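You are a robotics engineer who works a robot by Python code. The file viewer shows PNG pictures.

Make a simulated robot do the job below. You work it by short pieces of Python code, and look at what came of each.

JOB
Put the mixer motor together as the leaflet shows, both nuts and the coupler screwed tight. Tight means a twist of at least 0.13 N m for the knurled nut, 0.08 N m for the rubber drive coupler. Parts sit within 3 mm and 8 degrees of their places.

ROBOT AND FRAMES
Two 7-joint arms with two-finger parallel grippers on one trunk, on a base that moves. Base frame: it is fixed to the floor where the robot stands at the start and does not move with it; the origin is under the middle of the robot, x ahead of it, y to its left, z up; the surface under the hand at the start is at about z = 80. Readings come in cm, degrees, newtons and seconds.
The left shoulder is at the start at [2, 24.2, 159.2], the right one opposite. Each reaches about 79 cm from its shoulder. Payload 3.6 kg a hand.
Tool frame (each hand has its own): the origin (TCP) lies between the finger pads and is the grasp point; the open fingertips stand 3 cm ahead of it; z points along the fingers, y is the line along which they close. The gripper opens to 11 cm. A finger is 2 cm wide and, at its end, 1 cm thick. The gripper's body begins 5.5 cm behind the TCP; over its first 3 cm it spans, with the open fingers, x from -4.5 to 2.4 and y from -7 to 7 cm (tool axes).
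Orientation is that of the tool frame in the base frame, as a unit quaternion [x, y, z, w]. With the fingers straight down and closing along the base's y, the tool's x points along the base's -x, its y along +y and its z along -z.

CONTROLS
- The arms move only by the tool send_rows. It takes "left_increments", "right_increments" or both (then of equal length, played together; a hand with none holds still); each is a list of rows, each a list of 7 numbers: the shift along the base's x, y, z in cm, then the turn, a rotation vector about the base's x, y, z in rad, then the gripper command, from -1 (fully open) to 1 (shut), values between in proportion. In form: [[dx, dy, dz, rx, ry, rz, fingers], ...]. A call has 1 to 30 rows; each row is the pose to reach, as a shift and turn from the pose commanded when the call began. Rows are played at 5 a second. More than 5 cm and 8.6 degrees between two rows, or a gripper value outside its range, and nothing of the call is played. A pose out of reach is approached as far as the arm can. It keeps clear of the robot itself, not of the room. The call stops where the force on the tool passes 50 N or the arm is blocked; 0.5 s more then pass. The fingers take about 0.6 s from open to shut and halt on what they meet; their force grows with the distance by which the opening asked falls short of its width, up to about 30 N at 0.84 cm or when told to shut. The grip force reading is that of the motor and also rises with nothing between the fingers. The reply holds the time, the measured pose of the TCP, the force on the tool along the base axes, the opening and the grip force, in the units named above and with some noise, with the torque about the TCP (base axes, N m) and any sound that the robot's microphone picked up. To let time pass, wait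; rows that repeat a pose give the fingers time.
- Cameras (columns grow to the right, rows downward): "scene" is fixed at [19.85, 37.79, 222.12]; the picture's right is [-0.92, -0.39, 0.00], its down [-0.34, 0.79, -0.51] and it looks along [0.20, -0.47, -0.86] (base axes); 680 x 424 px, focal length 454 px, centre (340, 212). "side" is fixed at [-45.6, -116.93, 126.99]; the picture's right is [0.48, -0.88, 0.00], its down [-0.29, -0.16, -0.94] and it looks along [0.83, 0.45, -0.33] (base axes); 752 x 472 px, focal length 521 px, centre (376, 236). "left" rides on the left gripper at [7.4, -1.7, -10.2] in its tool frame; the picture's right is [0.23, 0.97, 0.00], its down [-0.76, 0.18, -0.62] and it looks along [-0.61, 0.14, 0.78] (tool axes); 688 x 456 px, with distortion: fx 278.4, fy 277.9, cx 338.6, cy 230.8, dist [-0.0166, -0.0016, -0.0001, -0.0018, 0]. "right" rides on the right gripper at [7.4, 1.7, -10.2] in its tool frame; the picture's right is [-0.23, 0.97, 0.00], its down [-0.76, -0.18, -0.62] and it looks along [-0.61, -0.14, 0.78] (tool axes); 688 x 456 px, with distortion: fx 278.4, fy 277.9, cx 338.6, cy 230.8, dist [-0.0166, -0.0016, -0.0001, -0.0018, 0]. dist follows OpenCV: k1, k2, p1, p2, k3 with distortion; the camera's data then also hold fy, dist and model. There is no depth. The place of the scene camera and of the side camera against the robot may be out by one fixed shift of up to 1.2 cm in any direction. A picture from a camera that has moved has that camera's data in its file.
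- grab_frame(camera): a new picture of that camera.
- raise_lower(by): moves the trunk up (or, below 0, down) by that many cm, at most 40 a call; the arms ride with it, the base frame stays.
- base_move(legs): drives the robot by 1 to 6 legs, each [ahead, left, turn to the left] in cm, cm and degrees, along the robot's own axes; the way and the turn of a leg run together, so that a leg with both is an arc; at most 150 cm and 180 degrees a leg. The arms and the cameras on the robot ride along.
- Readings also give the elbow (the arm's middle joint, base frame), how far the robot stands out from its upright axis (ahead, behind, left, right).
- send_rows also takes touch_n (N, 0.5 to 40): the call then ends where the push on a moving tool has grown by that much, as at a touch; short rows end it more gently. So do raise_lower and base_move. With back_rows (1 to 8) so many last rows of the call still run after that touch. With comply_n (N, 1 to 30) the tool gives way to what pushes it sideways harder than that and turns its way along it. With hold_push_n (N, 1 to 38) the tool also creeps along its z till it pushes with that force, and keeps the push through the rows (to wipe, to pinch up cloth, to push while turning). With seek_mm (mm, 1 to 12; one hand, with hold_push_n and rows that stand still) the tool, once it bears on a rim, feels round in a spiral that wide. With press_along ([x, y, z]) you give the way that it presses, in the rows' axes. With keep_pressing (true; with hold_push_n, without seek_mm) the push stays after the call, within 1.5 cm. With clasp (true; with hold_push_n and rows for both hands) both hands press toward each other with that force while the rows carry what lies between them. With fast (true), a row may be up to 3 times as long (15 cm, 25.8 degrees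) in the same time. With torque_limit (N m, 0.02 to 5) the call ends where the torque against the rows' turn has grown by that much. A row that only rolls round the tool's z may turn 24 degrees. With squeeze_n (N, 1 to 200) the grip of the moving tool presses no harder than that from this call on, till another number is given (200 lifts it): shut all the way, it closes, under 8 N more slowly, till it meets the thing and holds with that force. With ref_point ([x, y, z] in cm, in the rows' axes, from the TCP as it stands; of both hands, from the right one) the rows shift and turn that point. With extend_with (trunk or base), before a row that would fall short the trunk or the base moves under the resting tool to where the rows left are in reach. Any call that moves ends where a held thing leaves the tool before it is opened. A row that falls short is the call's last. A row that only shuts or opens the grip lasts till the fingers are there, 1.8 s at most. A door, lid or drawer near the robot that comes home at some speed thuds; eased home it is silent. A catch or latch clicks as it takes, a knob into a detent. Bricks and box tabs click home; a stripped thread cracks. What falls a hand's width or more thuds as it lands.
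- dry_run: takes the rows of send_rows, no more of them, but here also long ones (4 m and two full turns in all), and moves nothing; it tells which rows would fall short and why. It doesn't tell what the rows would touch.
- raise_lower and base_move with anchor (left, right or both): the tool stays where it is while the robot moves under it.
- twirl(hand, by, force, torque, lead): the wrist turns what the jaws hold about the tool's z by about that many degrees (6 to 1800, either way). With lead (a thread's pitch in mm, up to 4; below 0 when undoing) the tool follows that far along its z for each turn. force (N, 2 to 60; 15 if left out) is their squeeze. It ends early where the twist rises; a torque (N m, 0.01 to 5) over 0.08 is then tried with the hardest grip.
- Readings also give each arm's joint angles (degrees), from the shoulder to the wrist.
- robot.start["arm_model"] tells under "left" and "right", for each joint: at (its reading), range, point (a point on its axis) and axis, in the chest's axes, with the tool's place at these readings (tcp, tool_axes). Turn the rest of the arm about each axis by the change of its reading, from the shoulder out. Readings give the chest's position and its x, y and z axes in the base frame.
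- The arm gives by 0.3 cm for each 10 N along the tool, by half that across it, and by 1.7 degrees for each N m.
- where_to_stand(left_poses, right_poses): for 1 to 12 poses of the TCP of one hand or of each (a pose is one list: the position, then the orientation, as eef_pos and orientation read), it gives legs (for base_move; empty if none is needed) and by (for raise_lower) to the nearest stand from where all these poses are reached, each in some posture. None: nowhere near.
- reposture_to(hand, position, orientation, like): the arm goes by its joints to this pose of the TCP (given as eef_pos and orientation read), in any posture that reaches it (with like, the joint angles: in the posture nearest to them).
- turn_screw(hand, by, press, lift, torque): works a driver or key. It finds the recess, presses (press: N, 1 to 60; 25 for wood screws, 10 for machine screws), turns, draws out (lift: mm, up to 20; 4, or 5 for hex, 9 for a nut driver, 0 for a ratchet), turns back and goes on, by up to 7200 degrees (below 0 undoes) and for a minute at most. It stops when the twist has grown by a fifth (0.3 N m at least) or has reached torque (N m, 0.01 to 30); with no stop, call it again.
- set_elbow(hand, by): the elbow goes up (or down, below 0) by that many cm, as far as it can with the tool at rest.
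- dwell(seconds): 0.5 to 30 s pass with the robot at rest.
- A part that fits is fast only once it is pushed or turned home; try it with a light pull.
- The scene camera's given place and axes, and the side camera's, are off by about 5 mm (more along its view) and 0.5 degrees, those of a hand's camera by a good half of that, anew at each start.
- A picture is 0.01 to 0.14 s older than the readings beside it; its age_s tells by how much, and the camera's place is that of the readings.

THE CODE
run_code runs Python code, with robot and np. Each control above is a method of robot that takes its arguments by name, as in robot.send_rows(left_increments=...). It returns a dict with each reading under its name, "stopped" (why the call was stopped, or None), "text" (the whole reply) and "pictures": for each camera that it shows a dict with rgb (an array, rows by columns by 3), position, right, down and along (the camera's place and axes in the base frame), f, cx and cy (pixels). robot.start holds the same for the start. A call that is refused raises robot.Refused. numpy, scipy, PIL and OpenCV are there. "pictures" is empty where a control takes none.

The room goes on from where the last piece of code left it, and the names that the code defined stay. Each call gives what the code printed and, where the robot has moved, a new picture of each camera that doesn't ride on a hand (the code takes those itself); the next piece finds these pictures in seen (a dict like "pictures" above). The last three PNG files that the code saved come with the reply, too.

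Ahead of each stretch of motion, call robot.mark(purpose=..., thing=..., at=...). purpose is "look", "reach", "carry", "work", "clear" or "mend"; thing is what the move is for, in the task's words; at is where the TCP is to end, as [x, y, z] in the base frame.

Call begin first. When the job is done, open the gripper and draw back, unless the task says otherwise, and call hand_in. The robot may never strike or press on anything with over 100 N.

Request:
begin()

```text
The code runs in /workdir/runs/start0.
clock: 0.0
left_eef_pos: [28.35, 3.68, 106.29]
left_orientation: [0.0, 1.0, 0.0, 0.0]
left_contact_force: [0.1, -0.3, -0.1]
left_torque: [0.0, -0.02, 0.02]
left_gripper_width: 10.97
left_gripper_force: 0.0
left_joint angles: [2.3, -1.8, -38.0, 87.4, 35.4, -109.9, 73.5]
left_elbow: [5.8, 21.54, 128.2]
right_eef_pos: [35.54, -31.29, 111.48]
right_orientation: [0.0, 1.0, 0.001, 0.0]
right_contact_force: [0.2, 0.5, -0.1]
right_torque: [-0.01, 0.0, 0.01]
right_gripper_width: 11.01
right_gripper_force: 0.1
right_joint angles: [6.2, -4.7, 17.9, 95.4, 130.4, 123.9, 118.3]
right_elbow: [8.0, -22.42, 128.62]
trunk travel left (down, up): [-70.5, 5.8]
robot x, y, heading: [-0.05, 0.36, 0.2]
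stands out: [41.4, 27.0, 30.4, 38.3]
chest position: [0.11, -0.1, 159.17]
chest axes: [[1.0, 0.0, -0.0012], [0.0, 1.0, 0.0001], [0.0012, -0.0001, 1.0]]
at 0 s; pictures: scene, side
```

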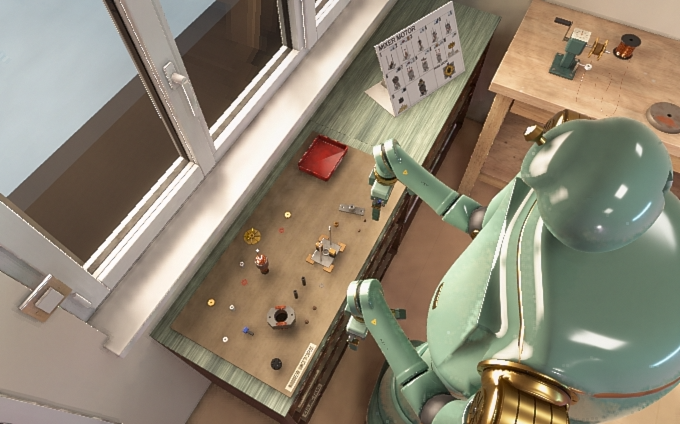

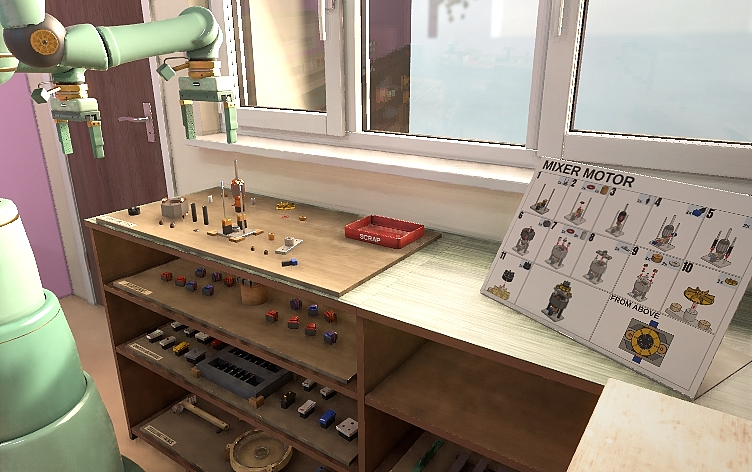

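```python
import numpy as np, cv2
from PIL import Image
print(robot.start.keys())
print(robot.start["arm_model"])
P={}
for c in ["scene","side","left","right"]:
    r=robot.grab_frame(camera=c)
    P[c]=r["pictures"][c]
    print(c,{k:v for k,v in P[c].items() if k!='rgb'})
def save(a,name,s=1,box=None):
    a=np.asarray(a)
    if box: a=a[box[1]:box[3],box[0]:box[2]]
    if s!=1: a=cv2.resize(a,None,fx=s,fy=s,interpolation=cv2.INTER_CUBIC)
    Image.fromarray(a).save(name)
save(P['side']['rgb'],'leaf.png',5,(470,145,752,405))
save(P['left']['rgb'],'l.png',2)
save(P['right']['rgb'],'r.png',2)
```

```text
dict_keys(['stopped', 'text', 'clock', 'left_eef_pos', 'left_orientation', 'left_contact_force', 'left_torque', 'left_gripper_width', 'left_gripper_force', 'left_joint angles', 'left_elbow', 'right_eef_pos', 'right_orientation', 'right_contact_force', 'right_torque', 'right_gripper_width', 'right_gripper_force', 'right_joint angles', 'right_elbow', 'trunk travel left (down, up)', 'robot x, y, heading', 'stands out', 'chest position', 'chest axes', 'pictures', 'arm_model'])
{'left': {'at': [2.32, -1.84, -38.01, 87.37, 35.43, -109.9, 73.54], 'range': [[-66.0, 170.0], [-23.0, 147.0], [-147.0, 147.0], [2.0, 144.0], [-164.0, 164.0], [-164.0, 164.0], [-172.0, 172.0]], 'point': [[1.96, 17.38, 0.02], [1.96, 24.18, 0.02], [2.34, 23.88, -9.32], [5.52, 21.38, -30.98], [12.8, 15.69, -33.84], [28.22, 3.62, -33.73], [28.22, 3.62, -39.23]], 'axis': [[0.0, -1.0, 0.0001], [0.9992, 0.0, 0.0407], [-0.0407, 0.0322, 0.9987], [-0.6164, -0.7875, 0.0003], [-0.7875, 0.6163, -0.0059], [-0.831, -0.2454, 0.4991], [-0.0012, -0.0001, 1.0]], 'slides': [False, False, False, False, False, False, False], 'tcp': [28.24, 3.62, -52.73], 'tool_axes': [[-1.0, 0.0, -0.0012], [0.0, 1.0, 0.0001], [0.0012, 0.0001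, -1.0]]}, 'right': {'at': [6.16, -4.72, 17.9, 95.35, 130.39, 123.93, 118.28], 'range': [[-66.0, 170.0], [-23.0, 147.0], [-147.0, 147.0], [2.0, 144.0], [-164.0, 164.0], [-164.0, 164.0], [-172.0, 172.0]], 'point': [[1.96, -17.36, 0.03], [1.96, -24.16, 0.03], [2.97, -23.39, -9.25], [8.07, -22.49, -30.66], [17.26, -25.21, -31.96], [35.56, -31.34, -28.64], [35.57, -31.33, -34.14]], 'axis': [[0.0, -1.0, 0.0001], [-0.9942, 0.0, -0.1075], [0.1072, 0.0822, -0.9908], [-0.2972, -0.9484, -0.1108], [0.9346, -0.3127, 0.1693], [0.763, 0.4108, -0.4991], [0.0012, 0.0005, -1.0]], 'slides': [False, False, False, False, False, False, False], 'tcp': [35.58, -31.33, -47.64], 'tool_axes': [[-1.0, -0.0003, -0.0012], [-0.0003, 1.0, 0.0005], [0.0012, 0.0005, -1.0]]}}
scene {'position': array([ 19.85,  37.79, 222.12]), 'right': array([-0.9189, -0.3945,  0.    ]), 'down': array([-0.3387,  0.789 , -0.5126]), 'along': array([ 0.2022, -0.471 , -0.8586]), 'f': 454.2, 'cx': 340.0, 'cy': 212.0, 'age_s': 0.096}
side {'position': array([ -45.6 , -116.93,  126.99]), 'right': array([ 0.4822, -0.8761,  0.    ]), 'down': array([-0.2914, -0.1604, -0.9431]), 'along': array([ 0.8262,  0.4547, -0.3326]), 'f': 521.4, 'cx': 376.0, 'cy': 236.0, 'age_s': 0.088}
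left {'position': array([ 20.86,   1.94, 116.54]), 'right': array([-2.271e-01,  9.739e-01, -5.000e-04]), 'down': array([0.7607, 0.1777, 0.6243]), 'along': array([ 0.6081,  0.1414, -0.7811]), 'f': 278.4, 'cx': 338.6, 'cy': 230.8, 'fy': 277.9, 'dist': array([-0.0166, -0.0016, -0.0001, -0.0018,  0.    ]), 'model': 'radial', 'age_s': 0.018}
right {'position': array([ 28.25, -29.68, 121.7 ]), 'right': array([2.281e-01, 9.736e-01, 7.000e-04]), 'down': array([ 0.7614, -0.1787,  0.6231]), 'along': array([ 0.6068, -0.1417, -0.7821]), 'f': 278.4, 'cx': 338.6, 'cy': 230.8, 'fy': 277.9, 'dist': array([-0.0166, -0.0016, -0.0001, -0.0018,  0.    ]), 'model': 'radial', 'age_s': 0.029}
at 0 s; pictures: leaf.png, l.png, r.png
```

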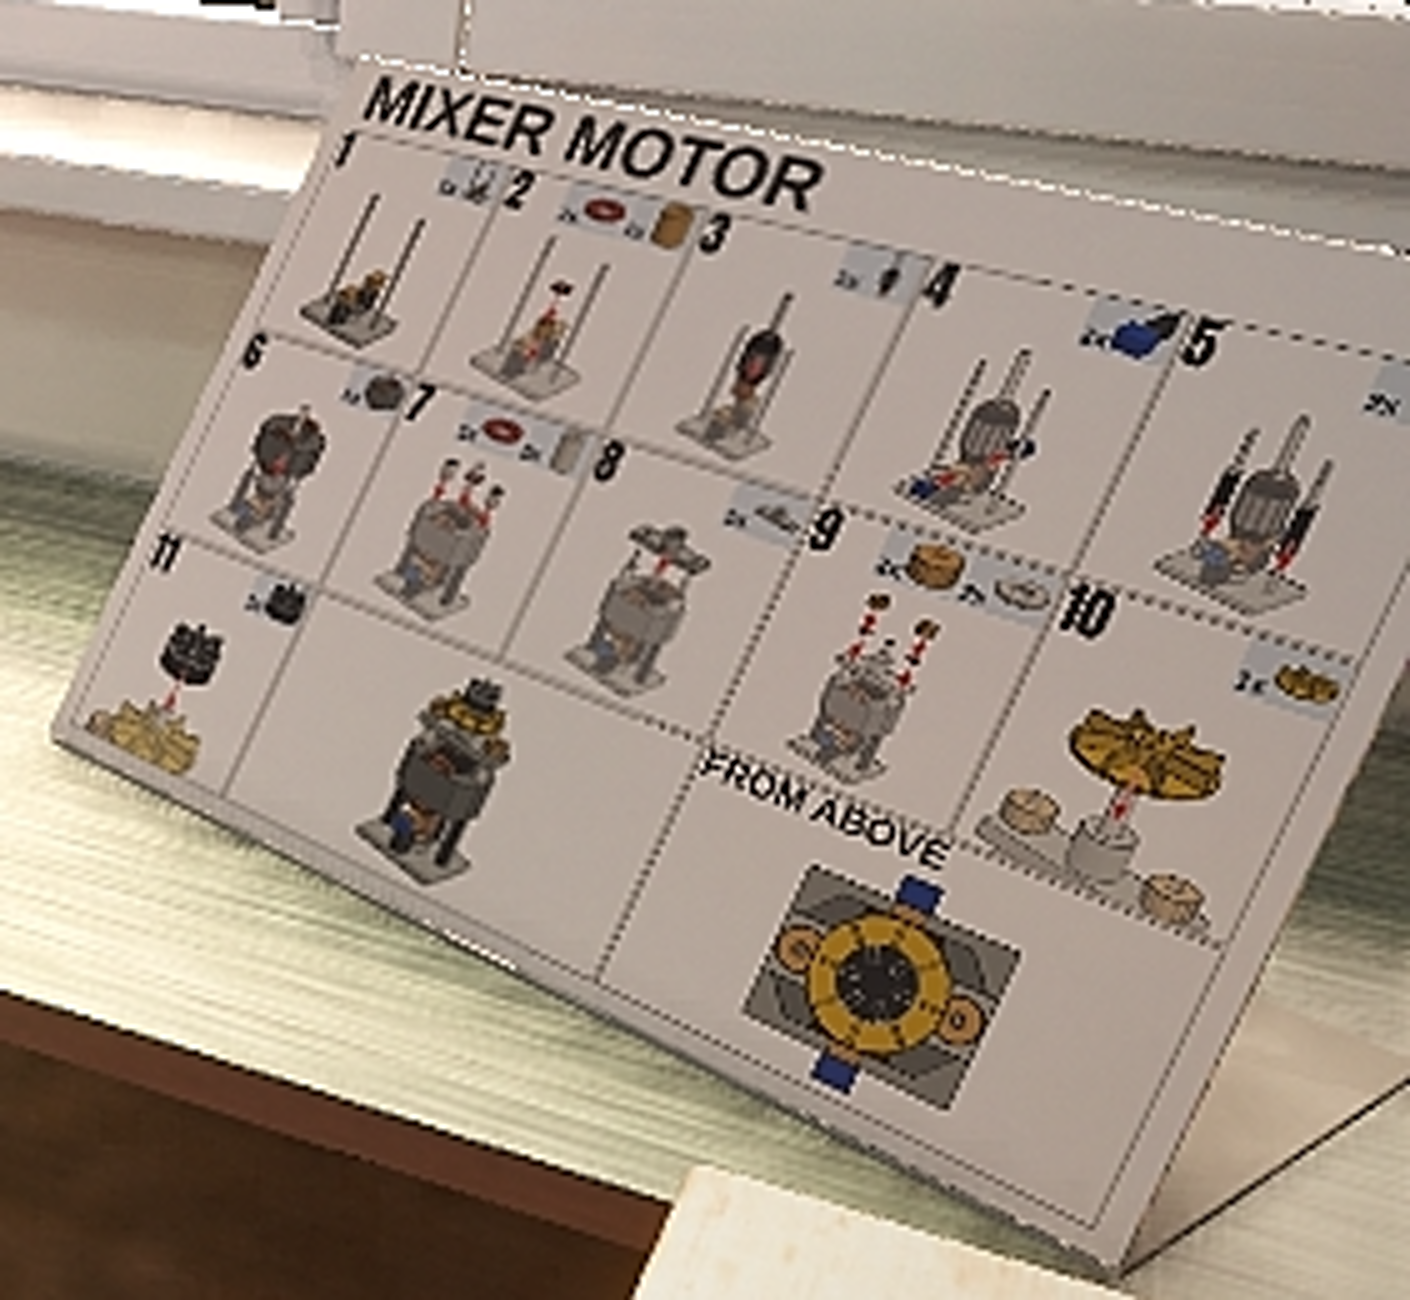

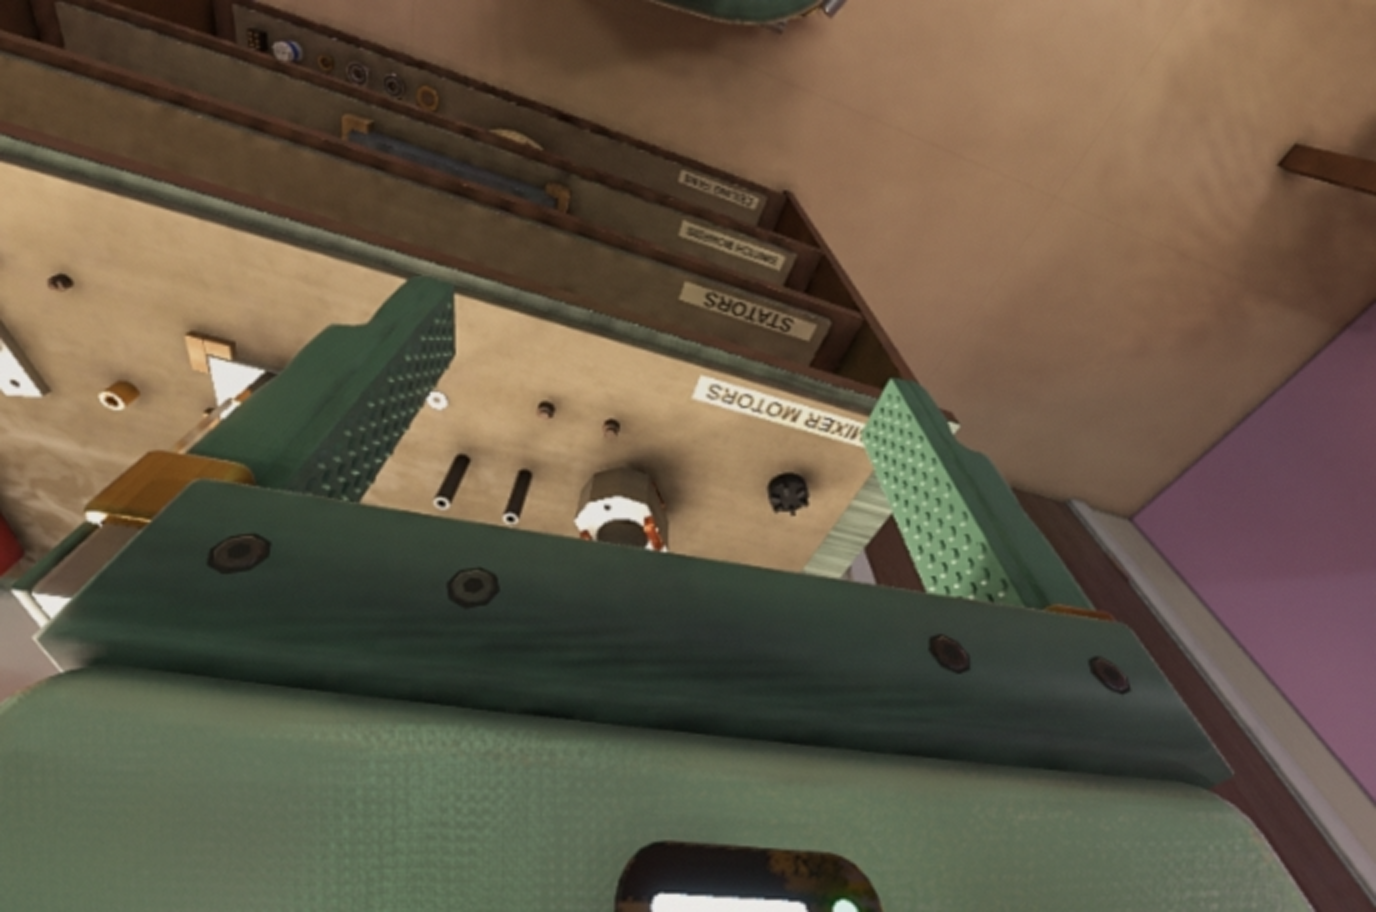

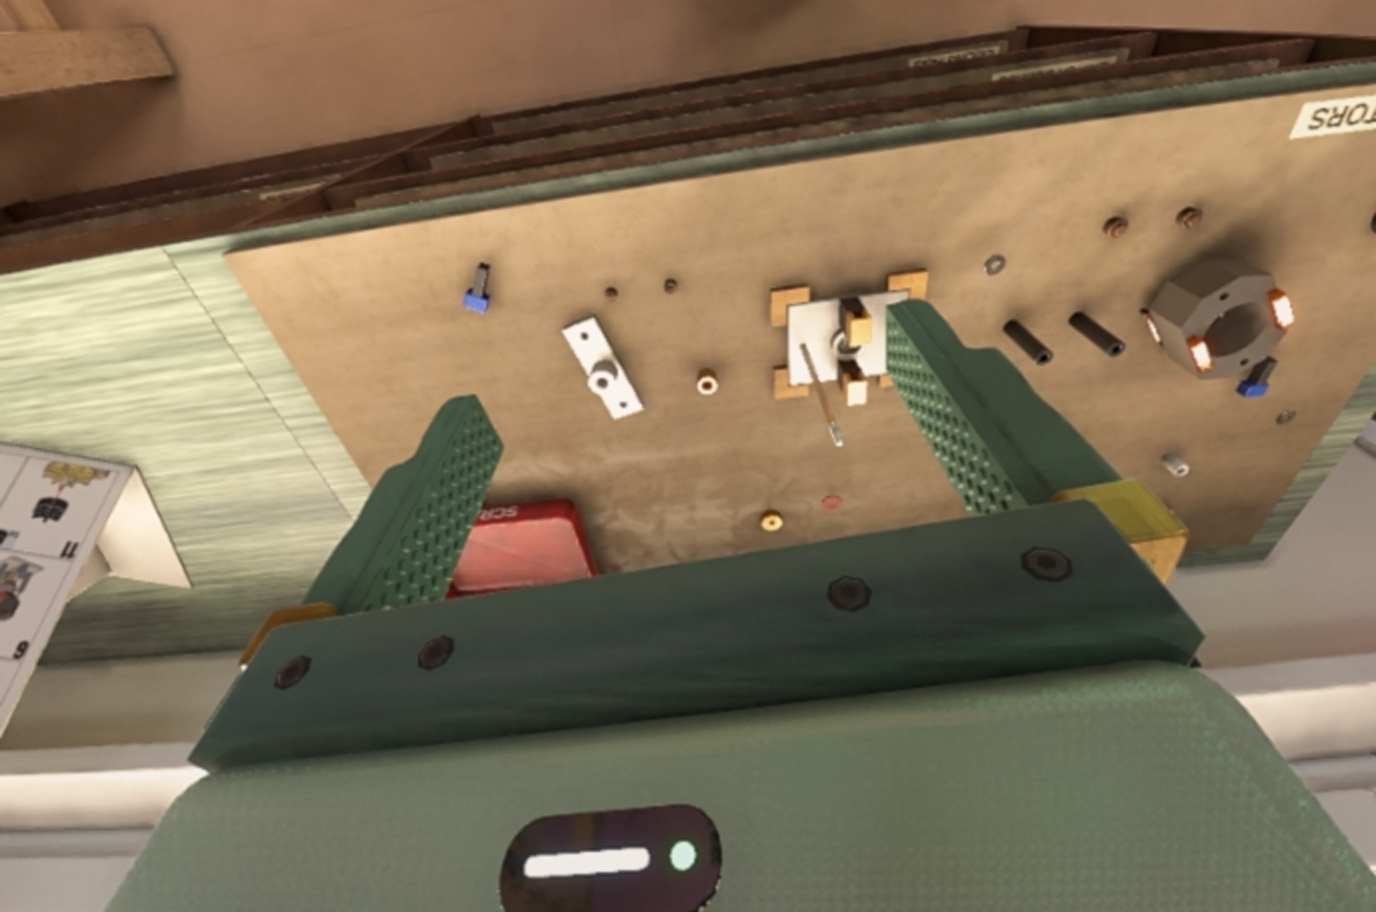

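```python
def grab(c,n=1):
    acc=[];p=None
    for i in range(n):
        p=robot.grab_frame(camera=c)["pictures"][c]; acc.append(p['rgb'].astype(np.float32))
    p=dict(p); p['rgb']=np.clip(np.mean(acc,0)+.5,0,255).astype(np.uint8); p['sd']=float(np.std(acc,0).mean())
    return p
for c in P: P[c]=grab(c,8); print(c,P[c]['sd'])
src=np.float32([[470+352/5,145+60/5],[470+1410/5+25,145+248/5+4.5],[470+1120/5,145+1275/5],[470+52/5,145+738/5]])
print(src)
# intersect
W,H=1500,1100
M=cv2.getPerspectiveTransform(src,np.float32([[0,0],[W,0],[W,H],[0,H]]))
o=cv2.warpPerspective(P['side']['rgb'],M,(W,H),flags=cv2.INTER_LANCZOS4)
save(o,'leaf.png')
save(P['scene']['rgb'],'s1.png',5,(150,130,400,410))
save(P['side']['rgb'],'s2.png',5,(90,140,400,300))
```

```text
scene 0.6899028420448303
side 0.7037438750267029
left 4.228791236877441
right 5.432276248931885
[[540.4 157. ]
 [777.  199.1]
 [694.  400. ]
 [480.4 292.6]]
at 0 s; pictures: leaf.png, s1.png, s2.png
```

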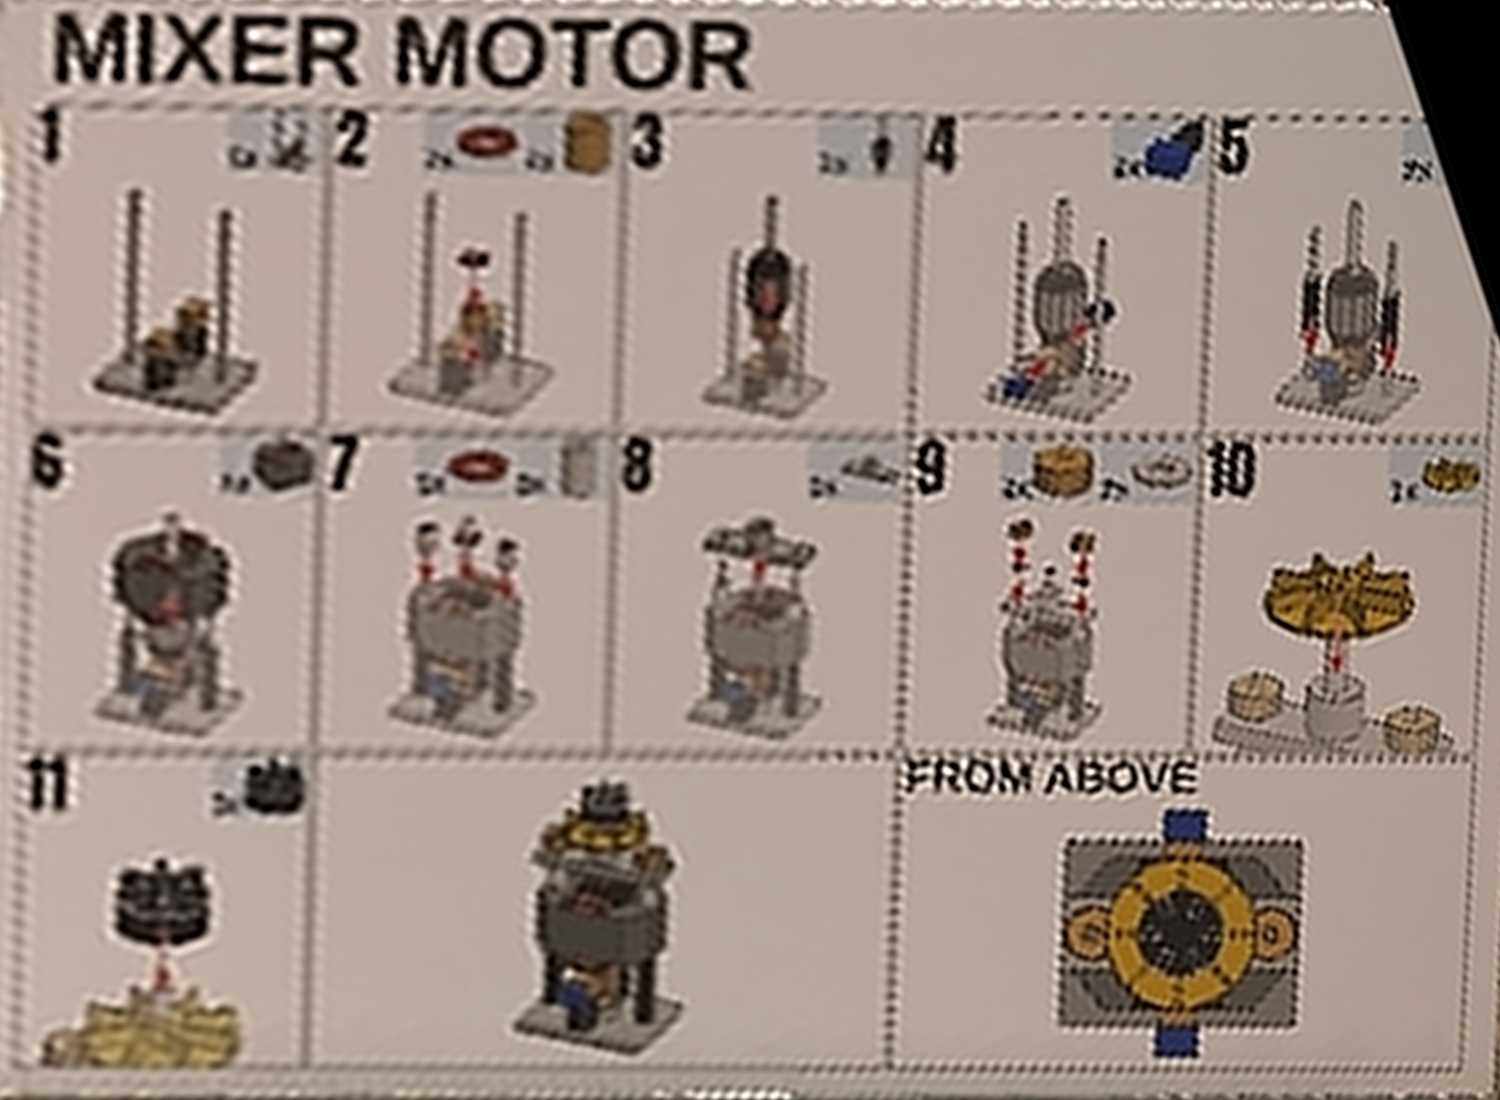

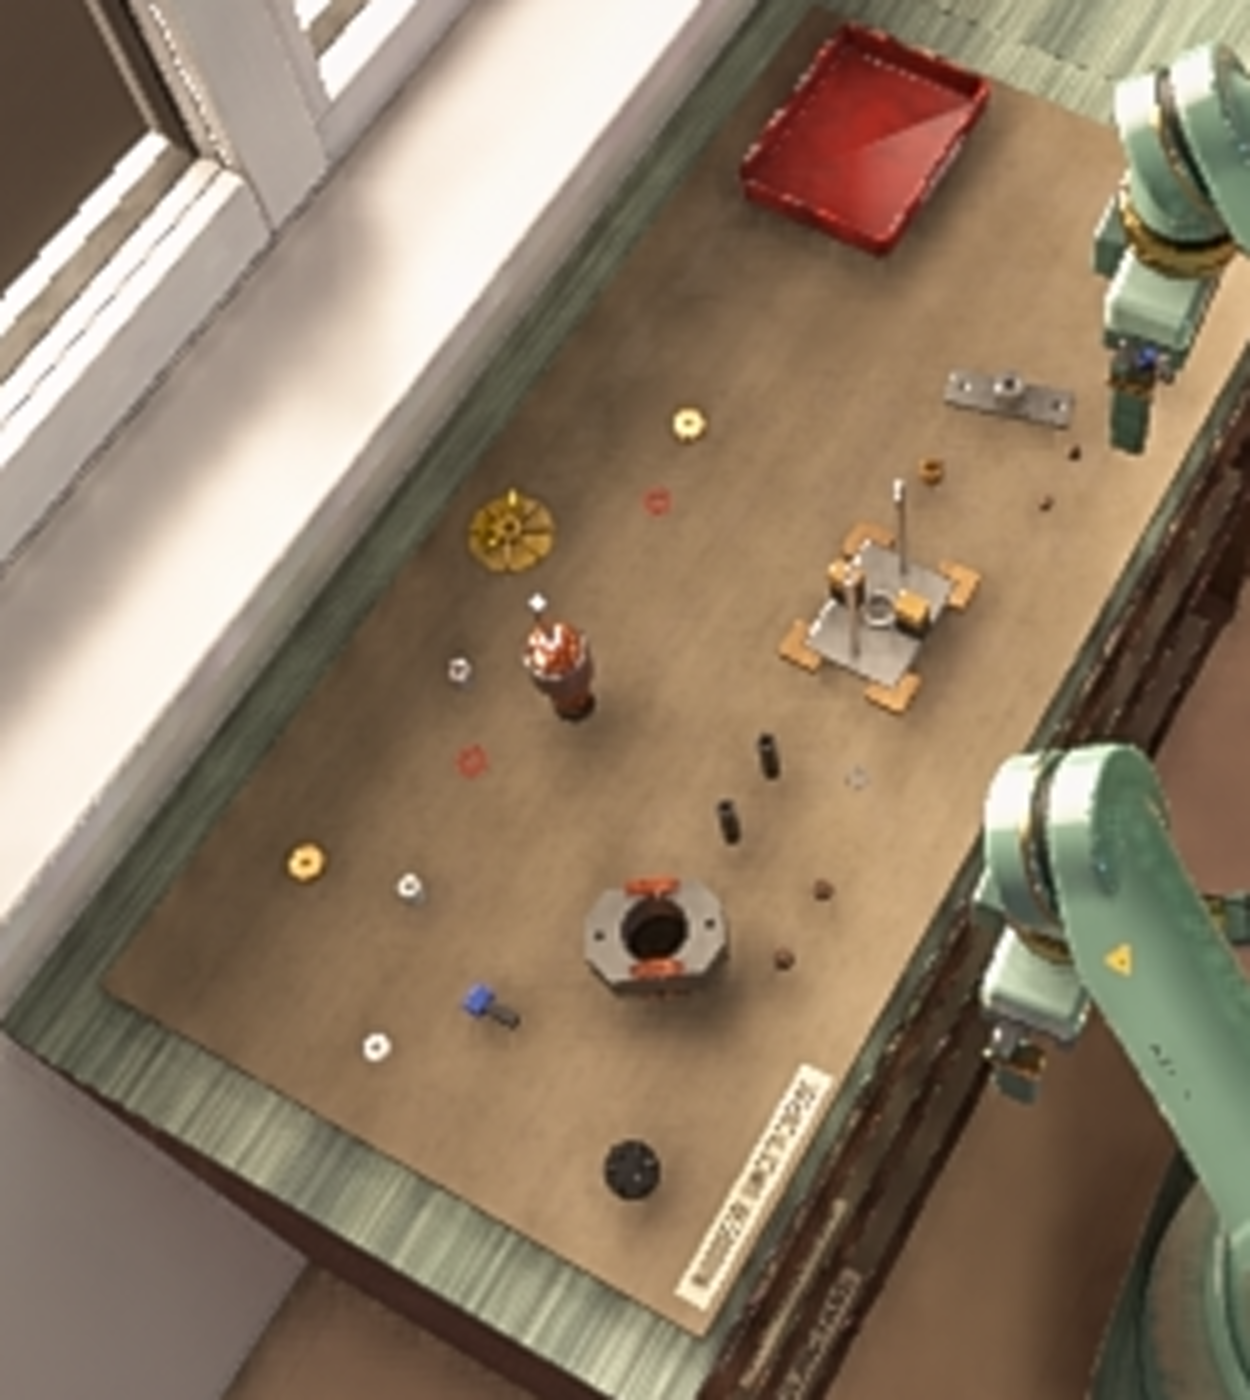

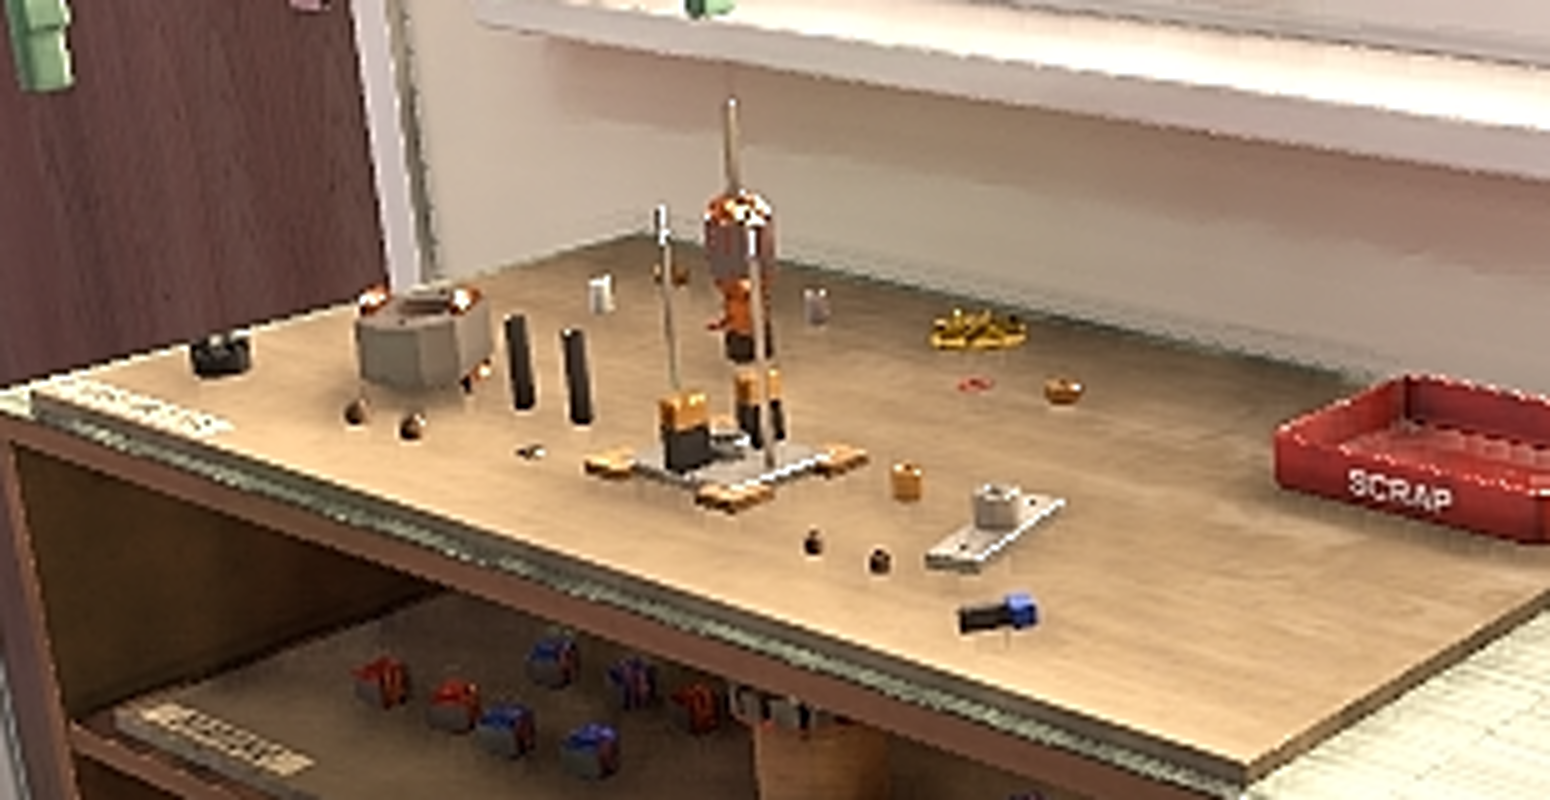

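```python
from scipy.spatial.transform import Rotation as Rot
from scipy.optimize import least_squares
def K_of(p): return np.array([[p['f'],0,p['cx']],[0,p.get('fy',p['f']),p['cy']],[0,0,1.]])
def Rcam(p):
    R=np.array([p['right'],p['down'],p['along']],float)
    u,s,vt=np.linalg.svd(R); return u@vt
def proj(p,X):
    X=np.atleast_2d(np.asarray(X,float)); c=(X-p['position'])@Rcam(p).T
    x=c[:,0]/c[:,2]; y=c[:,1]/c[:,2]
    if 'dist' in p:
        k1,k2,p1,p2,k3=p['dist']; r2=x*x+y*y; f=1+k1*r2+k2*r2**2+k3*r2**3
        x,y=x*f+2*p1*x*y+p2*(r2+2*x*x), y*f+p1*(r2+2*y*y)+2*p2*x*y
    return np.c_[x*p['f']+p['cx'],y*p.get('fy',p['f'])+p['cy']]
def ray(p,uv):
    uv=np.array(uv,float).reshape(1,1,2)
    n=cv2.undistortPoints(uv,K_of(p),np.array(p.get('dist',np.zeros(5)),float)).ravel()
    d=Rcam(p).T@np.array([n[0],n[1],1]); return d/np.linalg.norm(d)
def onz(p,uv,z):
    d=ray(p,uv); return p['position']+d*(z-p['position'][2])/d[2]
def tri(obs):
    A=np.zeros((3,3));b=np.zeros(3)
    for p,uv in obs:
        d=ray(p,uv);M=np.eye(3)-np.outer(d,d);A+=M;b+=M@p['position']
    X=np.linalg.solve(A,b)
    return X,[np.round(proj(p,X)[0]-uv,1) for p,uv in obs]
np.set_printoptions(precision=2,suppress=True,linewidth=160)
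def zoom(p,box,s,name,pts=None,grid=True,gain=1.0,step=None):
    a=p['rgb'][box[1]:box[3],box[0]:box[2]]
    a=cv2.resize(a,None,fx=s,fy=s,interpolation=cv2.INTER_CUBIC)
    if gain!=1: a=(255*(a/255.)**(1/gain)).astype(np.uint8)
    a=np.ascontiguousarray(a)
    if grid:
        st=step or (10 if s>=5 else 20)
        for u in range((box[0]//st+1)*st,box[2],st):
            x=int((u-box[0]+.5)*s); cv2.line(a,(x,0),(x,8),(0,255,255),1); cv2.putText(a,str(u),(x-12,20),0,.38,(0,255,255),1)
        for v in range((box[1]//st+1)*st,box[3],st):
            y=int((v-box[1]+.5)*s); cv2.line(a,(0,y),(8,y),(0,255,255),1); cv2.putText(a,str(v),(10,y+4),0,.38,(0,255,255),1)
    if pts is not None:
        for q in np.atleast_2d(pts):
            cv2.circle(a,(int((q[0]-box[0]+.5)*s),int((q[1]-box[1]+.5)*s)),1,(0,255,0),-1)
    if name: Image.fromarray(a).save(name)
    return a
zoom(P['right'],(220,110,480,280),6,'a.png',gain=1.2)
zoom(P['right'],(470,80,688,260),7,'b.png',gain=1.2)
zoom(P['left'],(190,170,430,290),6,'c.png',gain=1.2)
P0=dict(P)
```

```text
at 0 s; pictures: a.png, b.png, c.png
```

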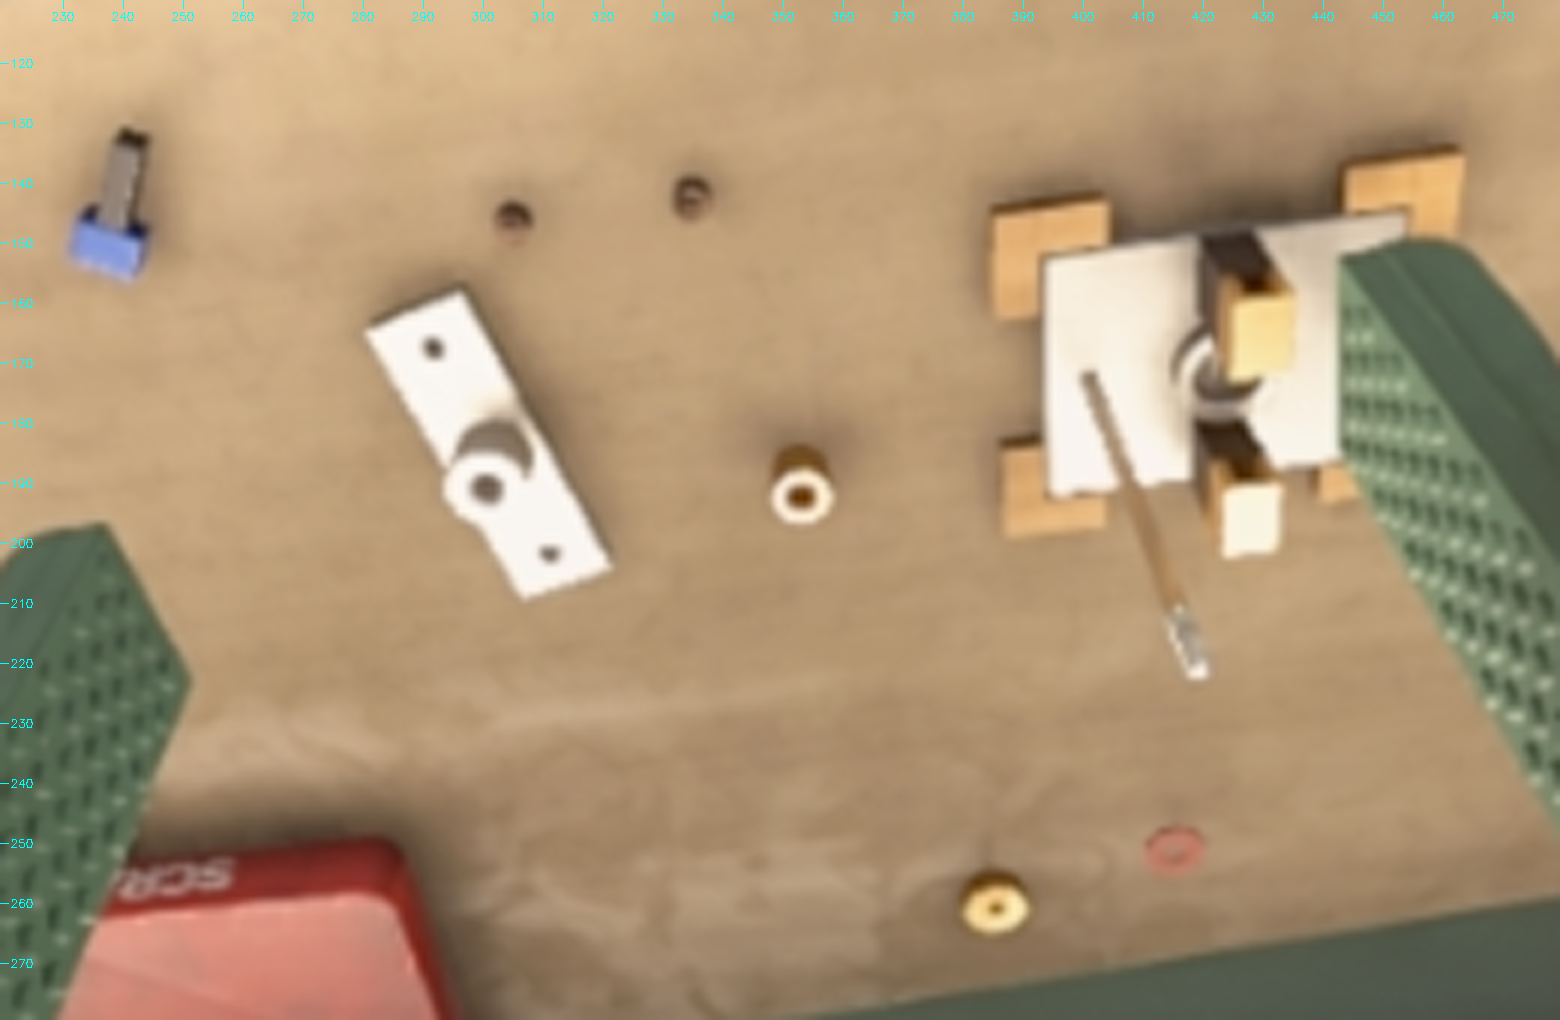

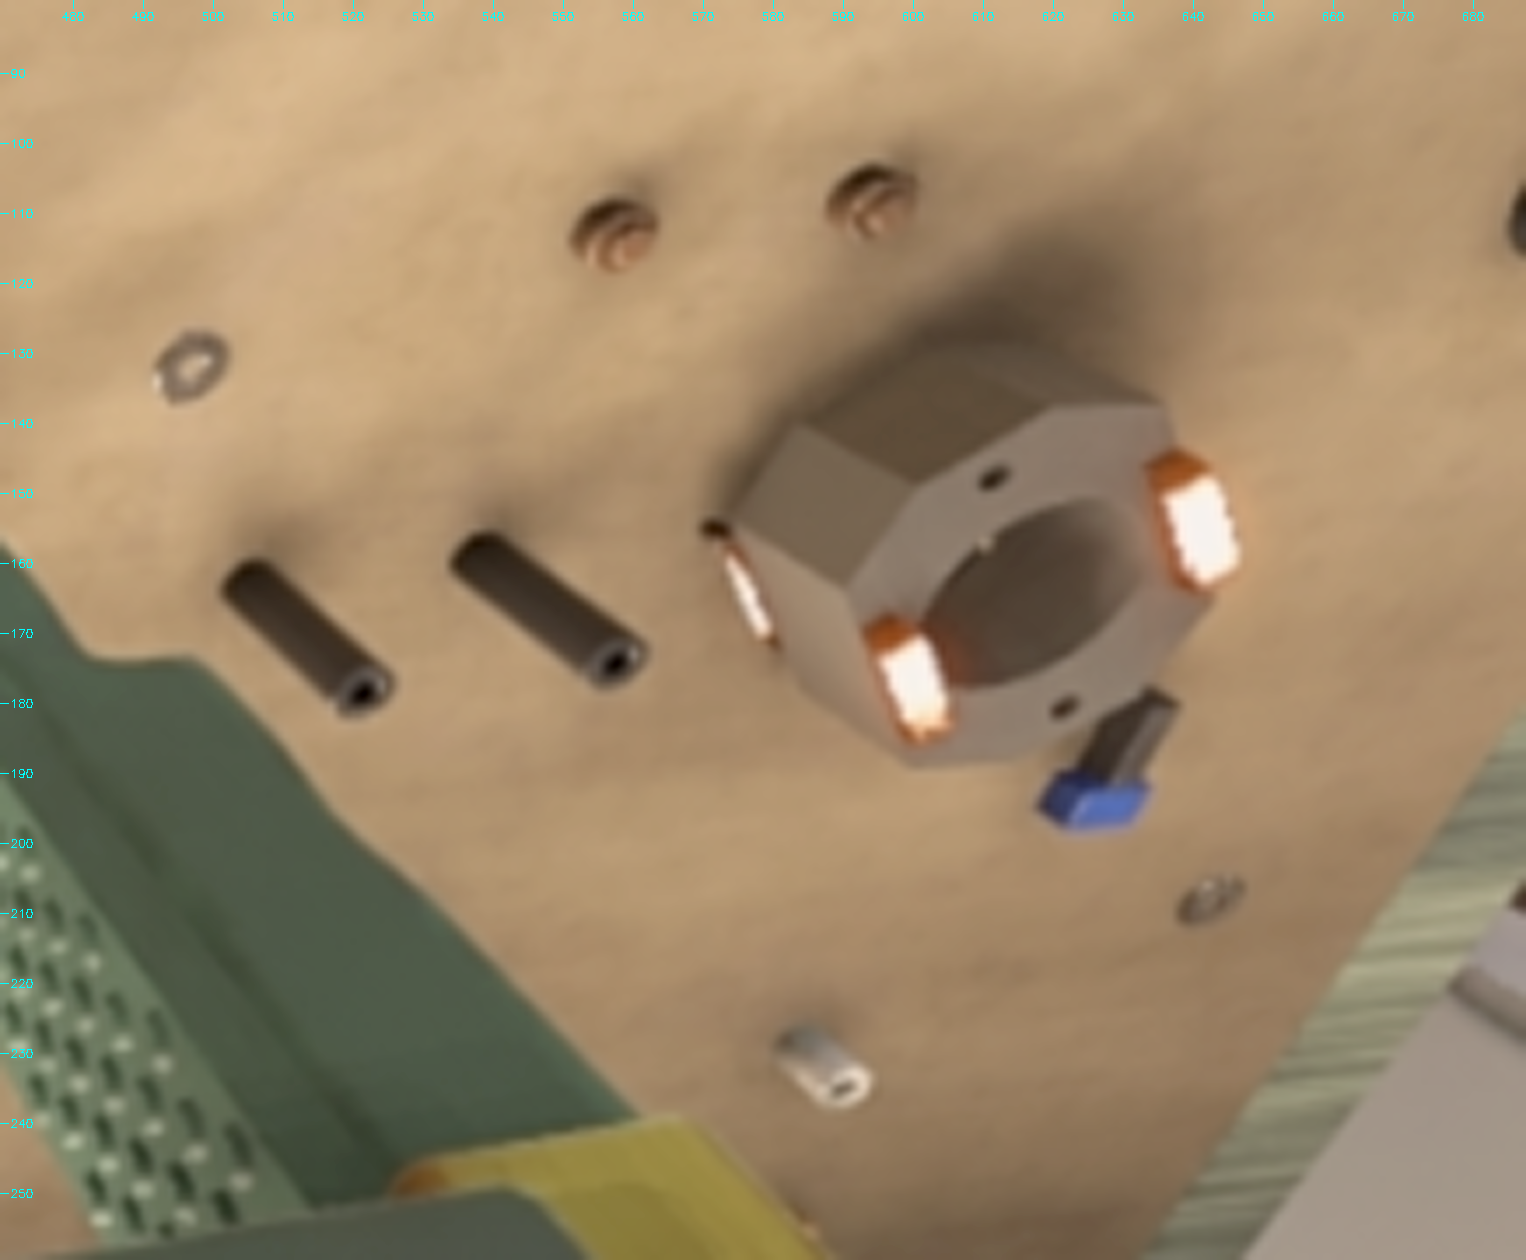

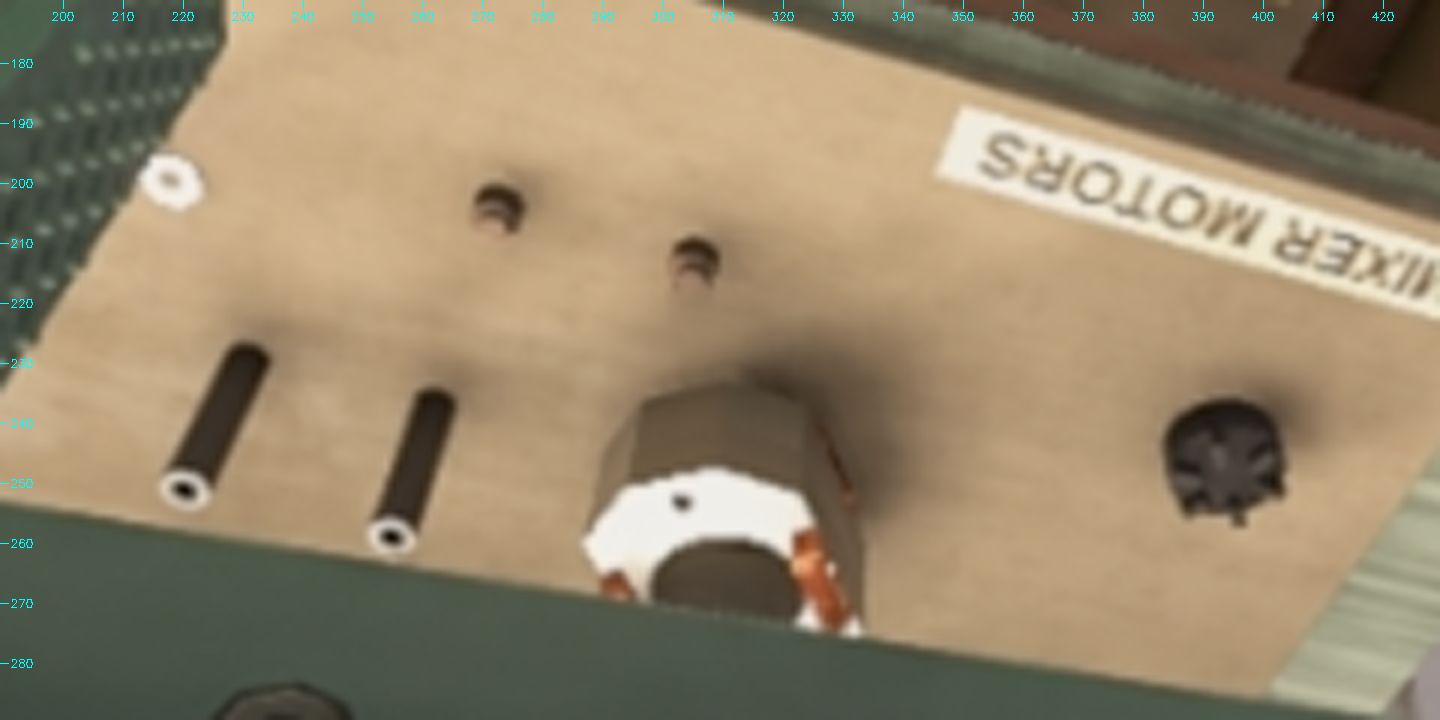

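```python
zoom(P['scene'],(230,190,380,300),10,'a.png')
zoom(P['scene'],(200,270,330,380),10,'b.png')
zoom(P['side'],(150,150,310,275),10,'c.png')
```

```text
at 0 s; pictures: a.png, b.png, c.png
```

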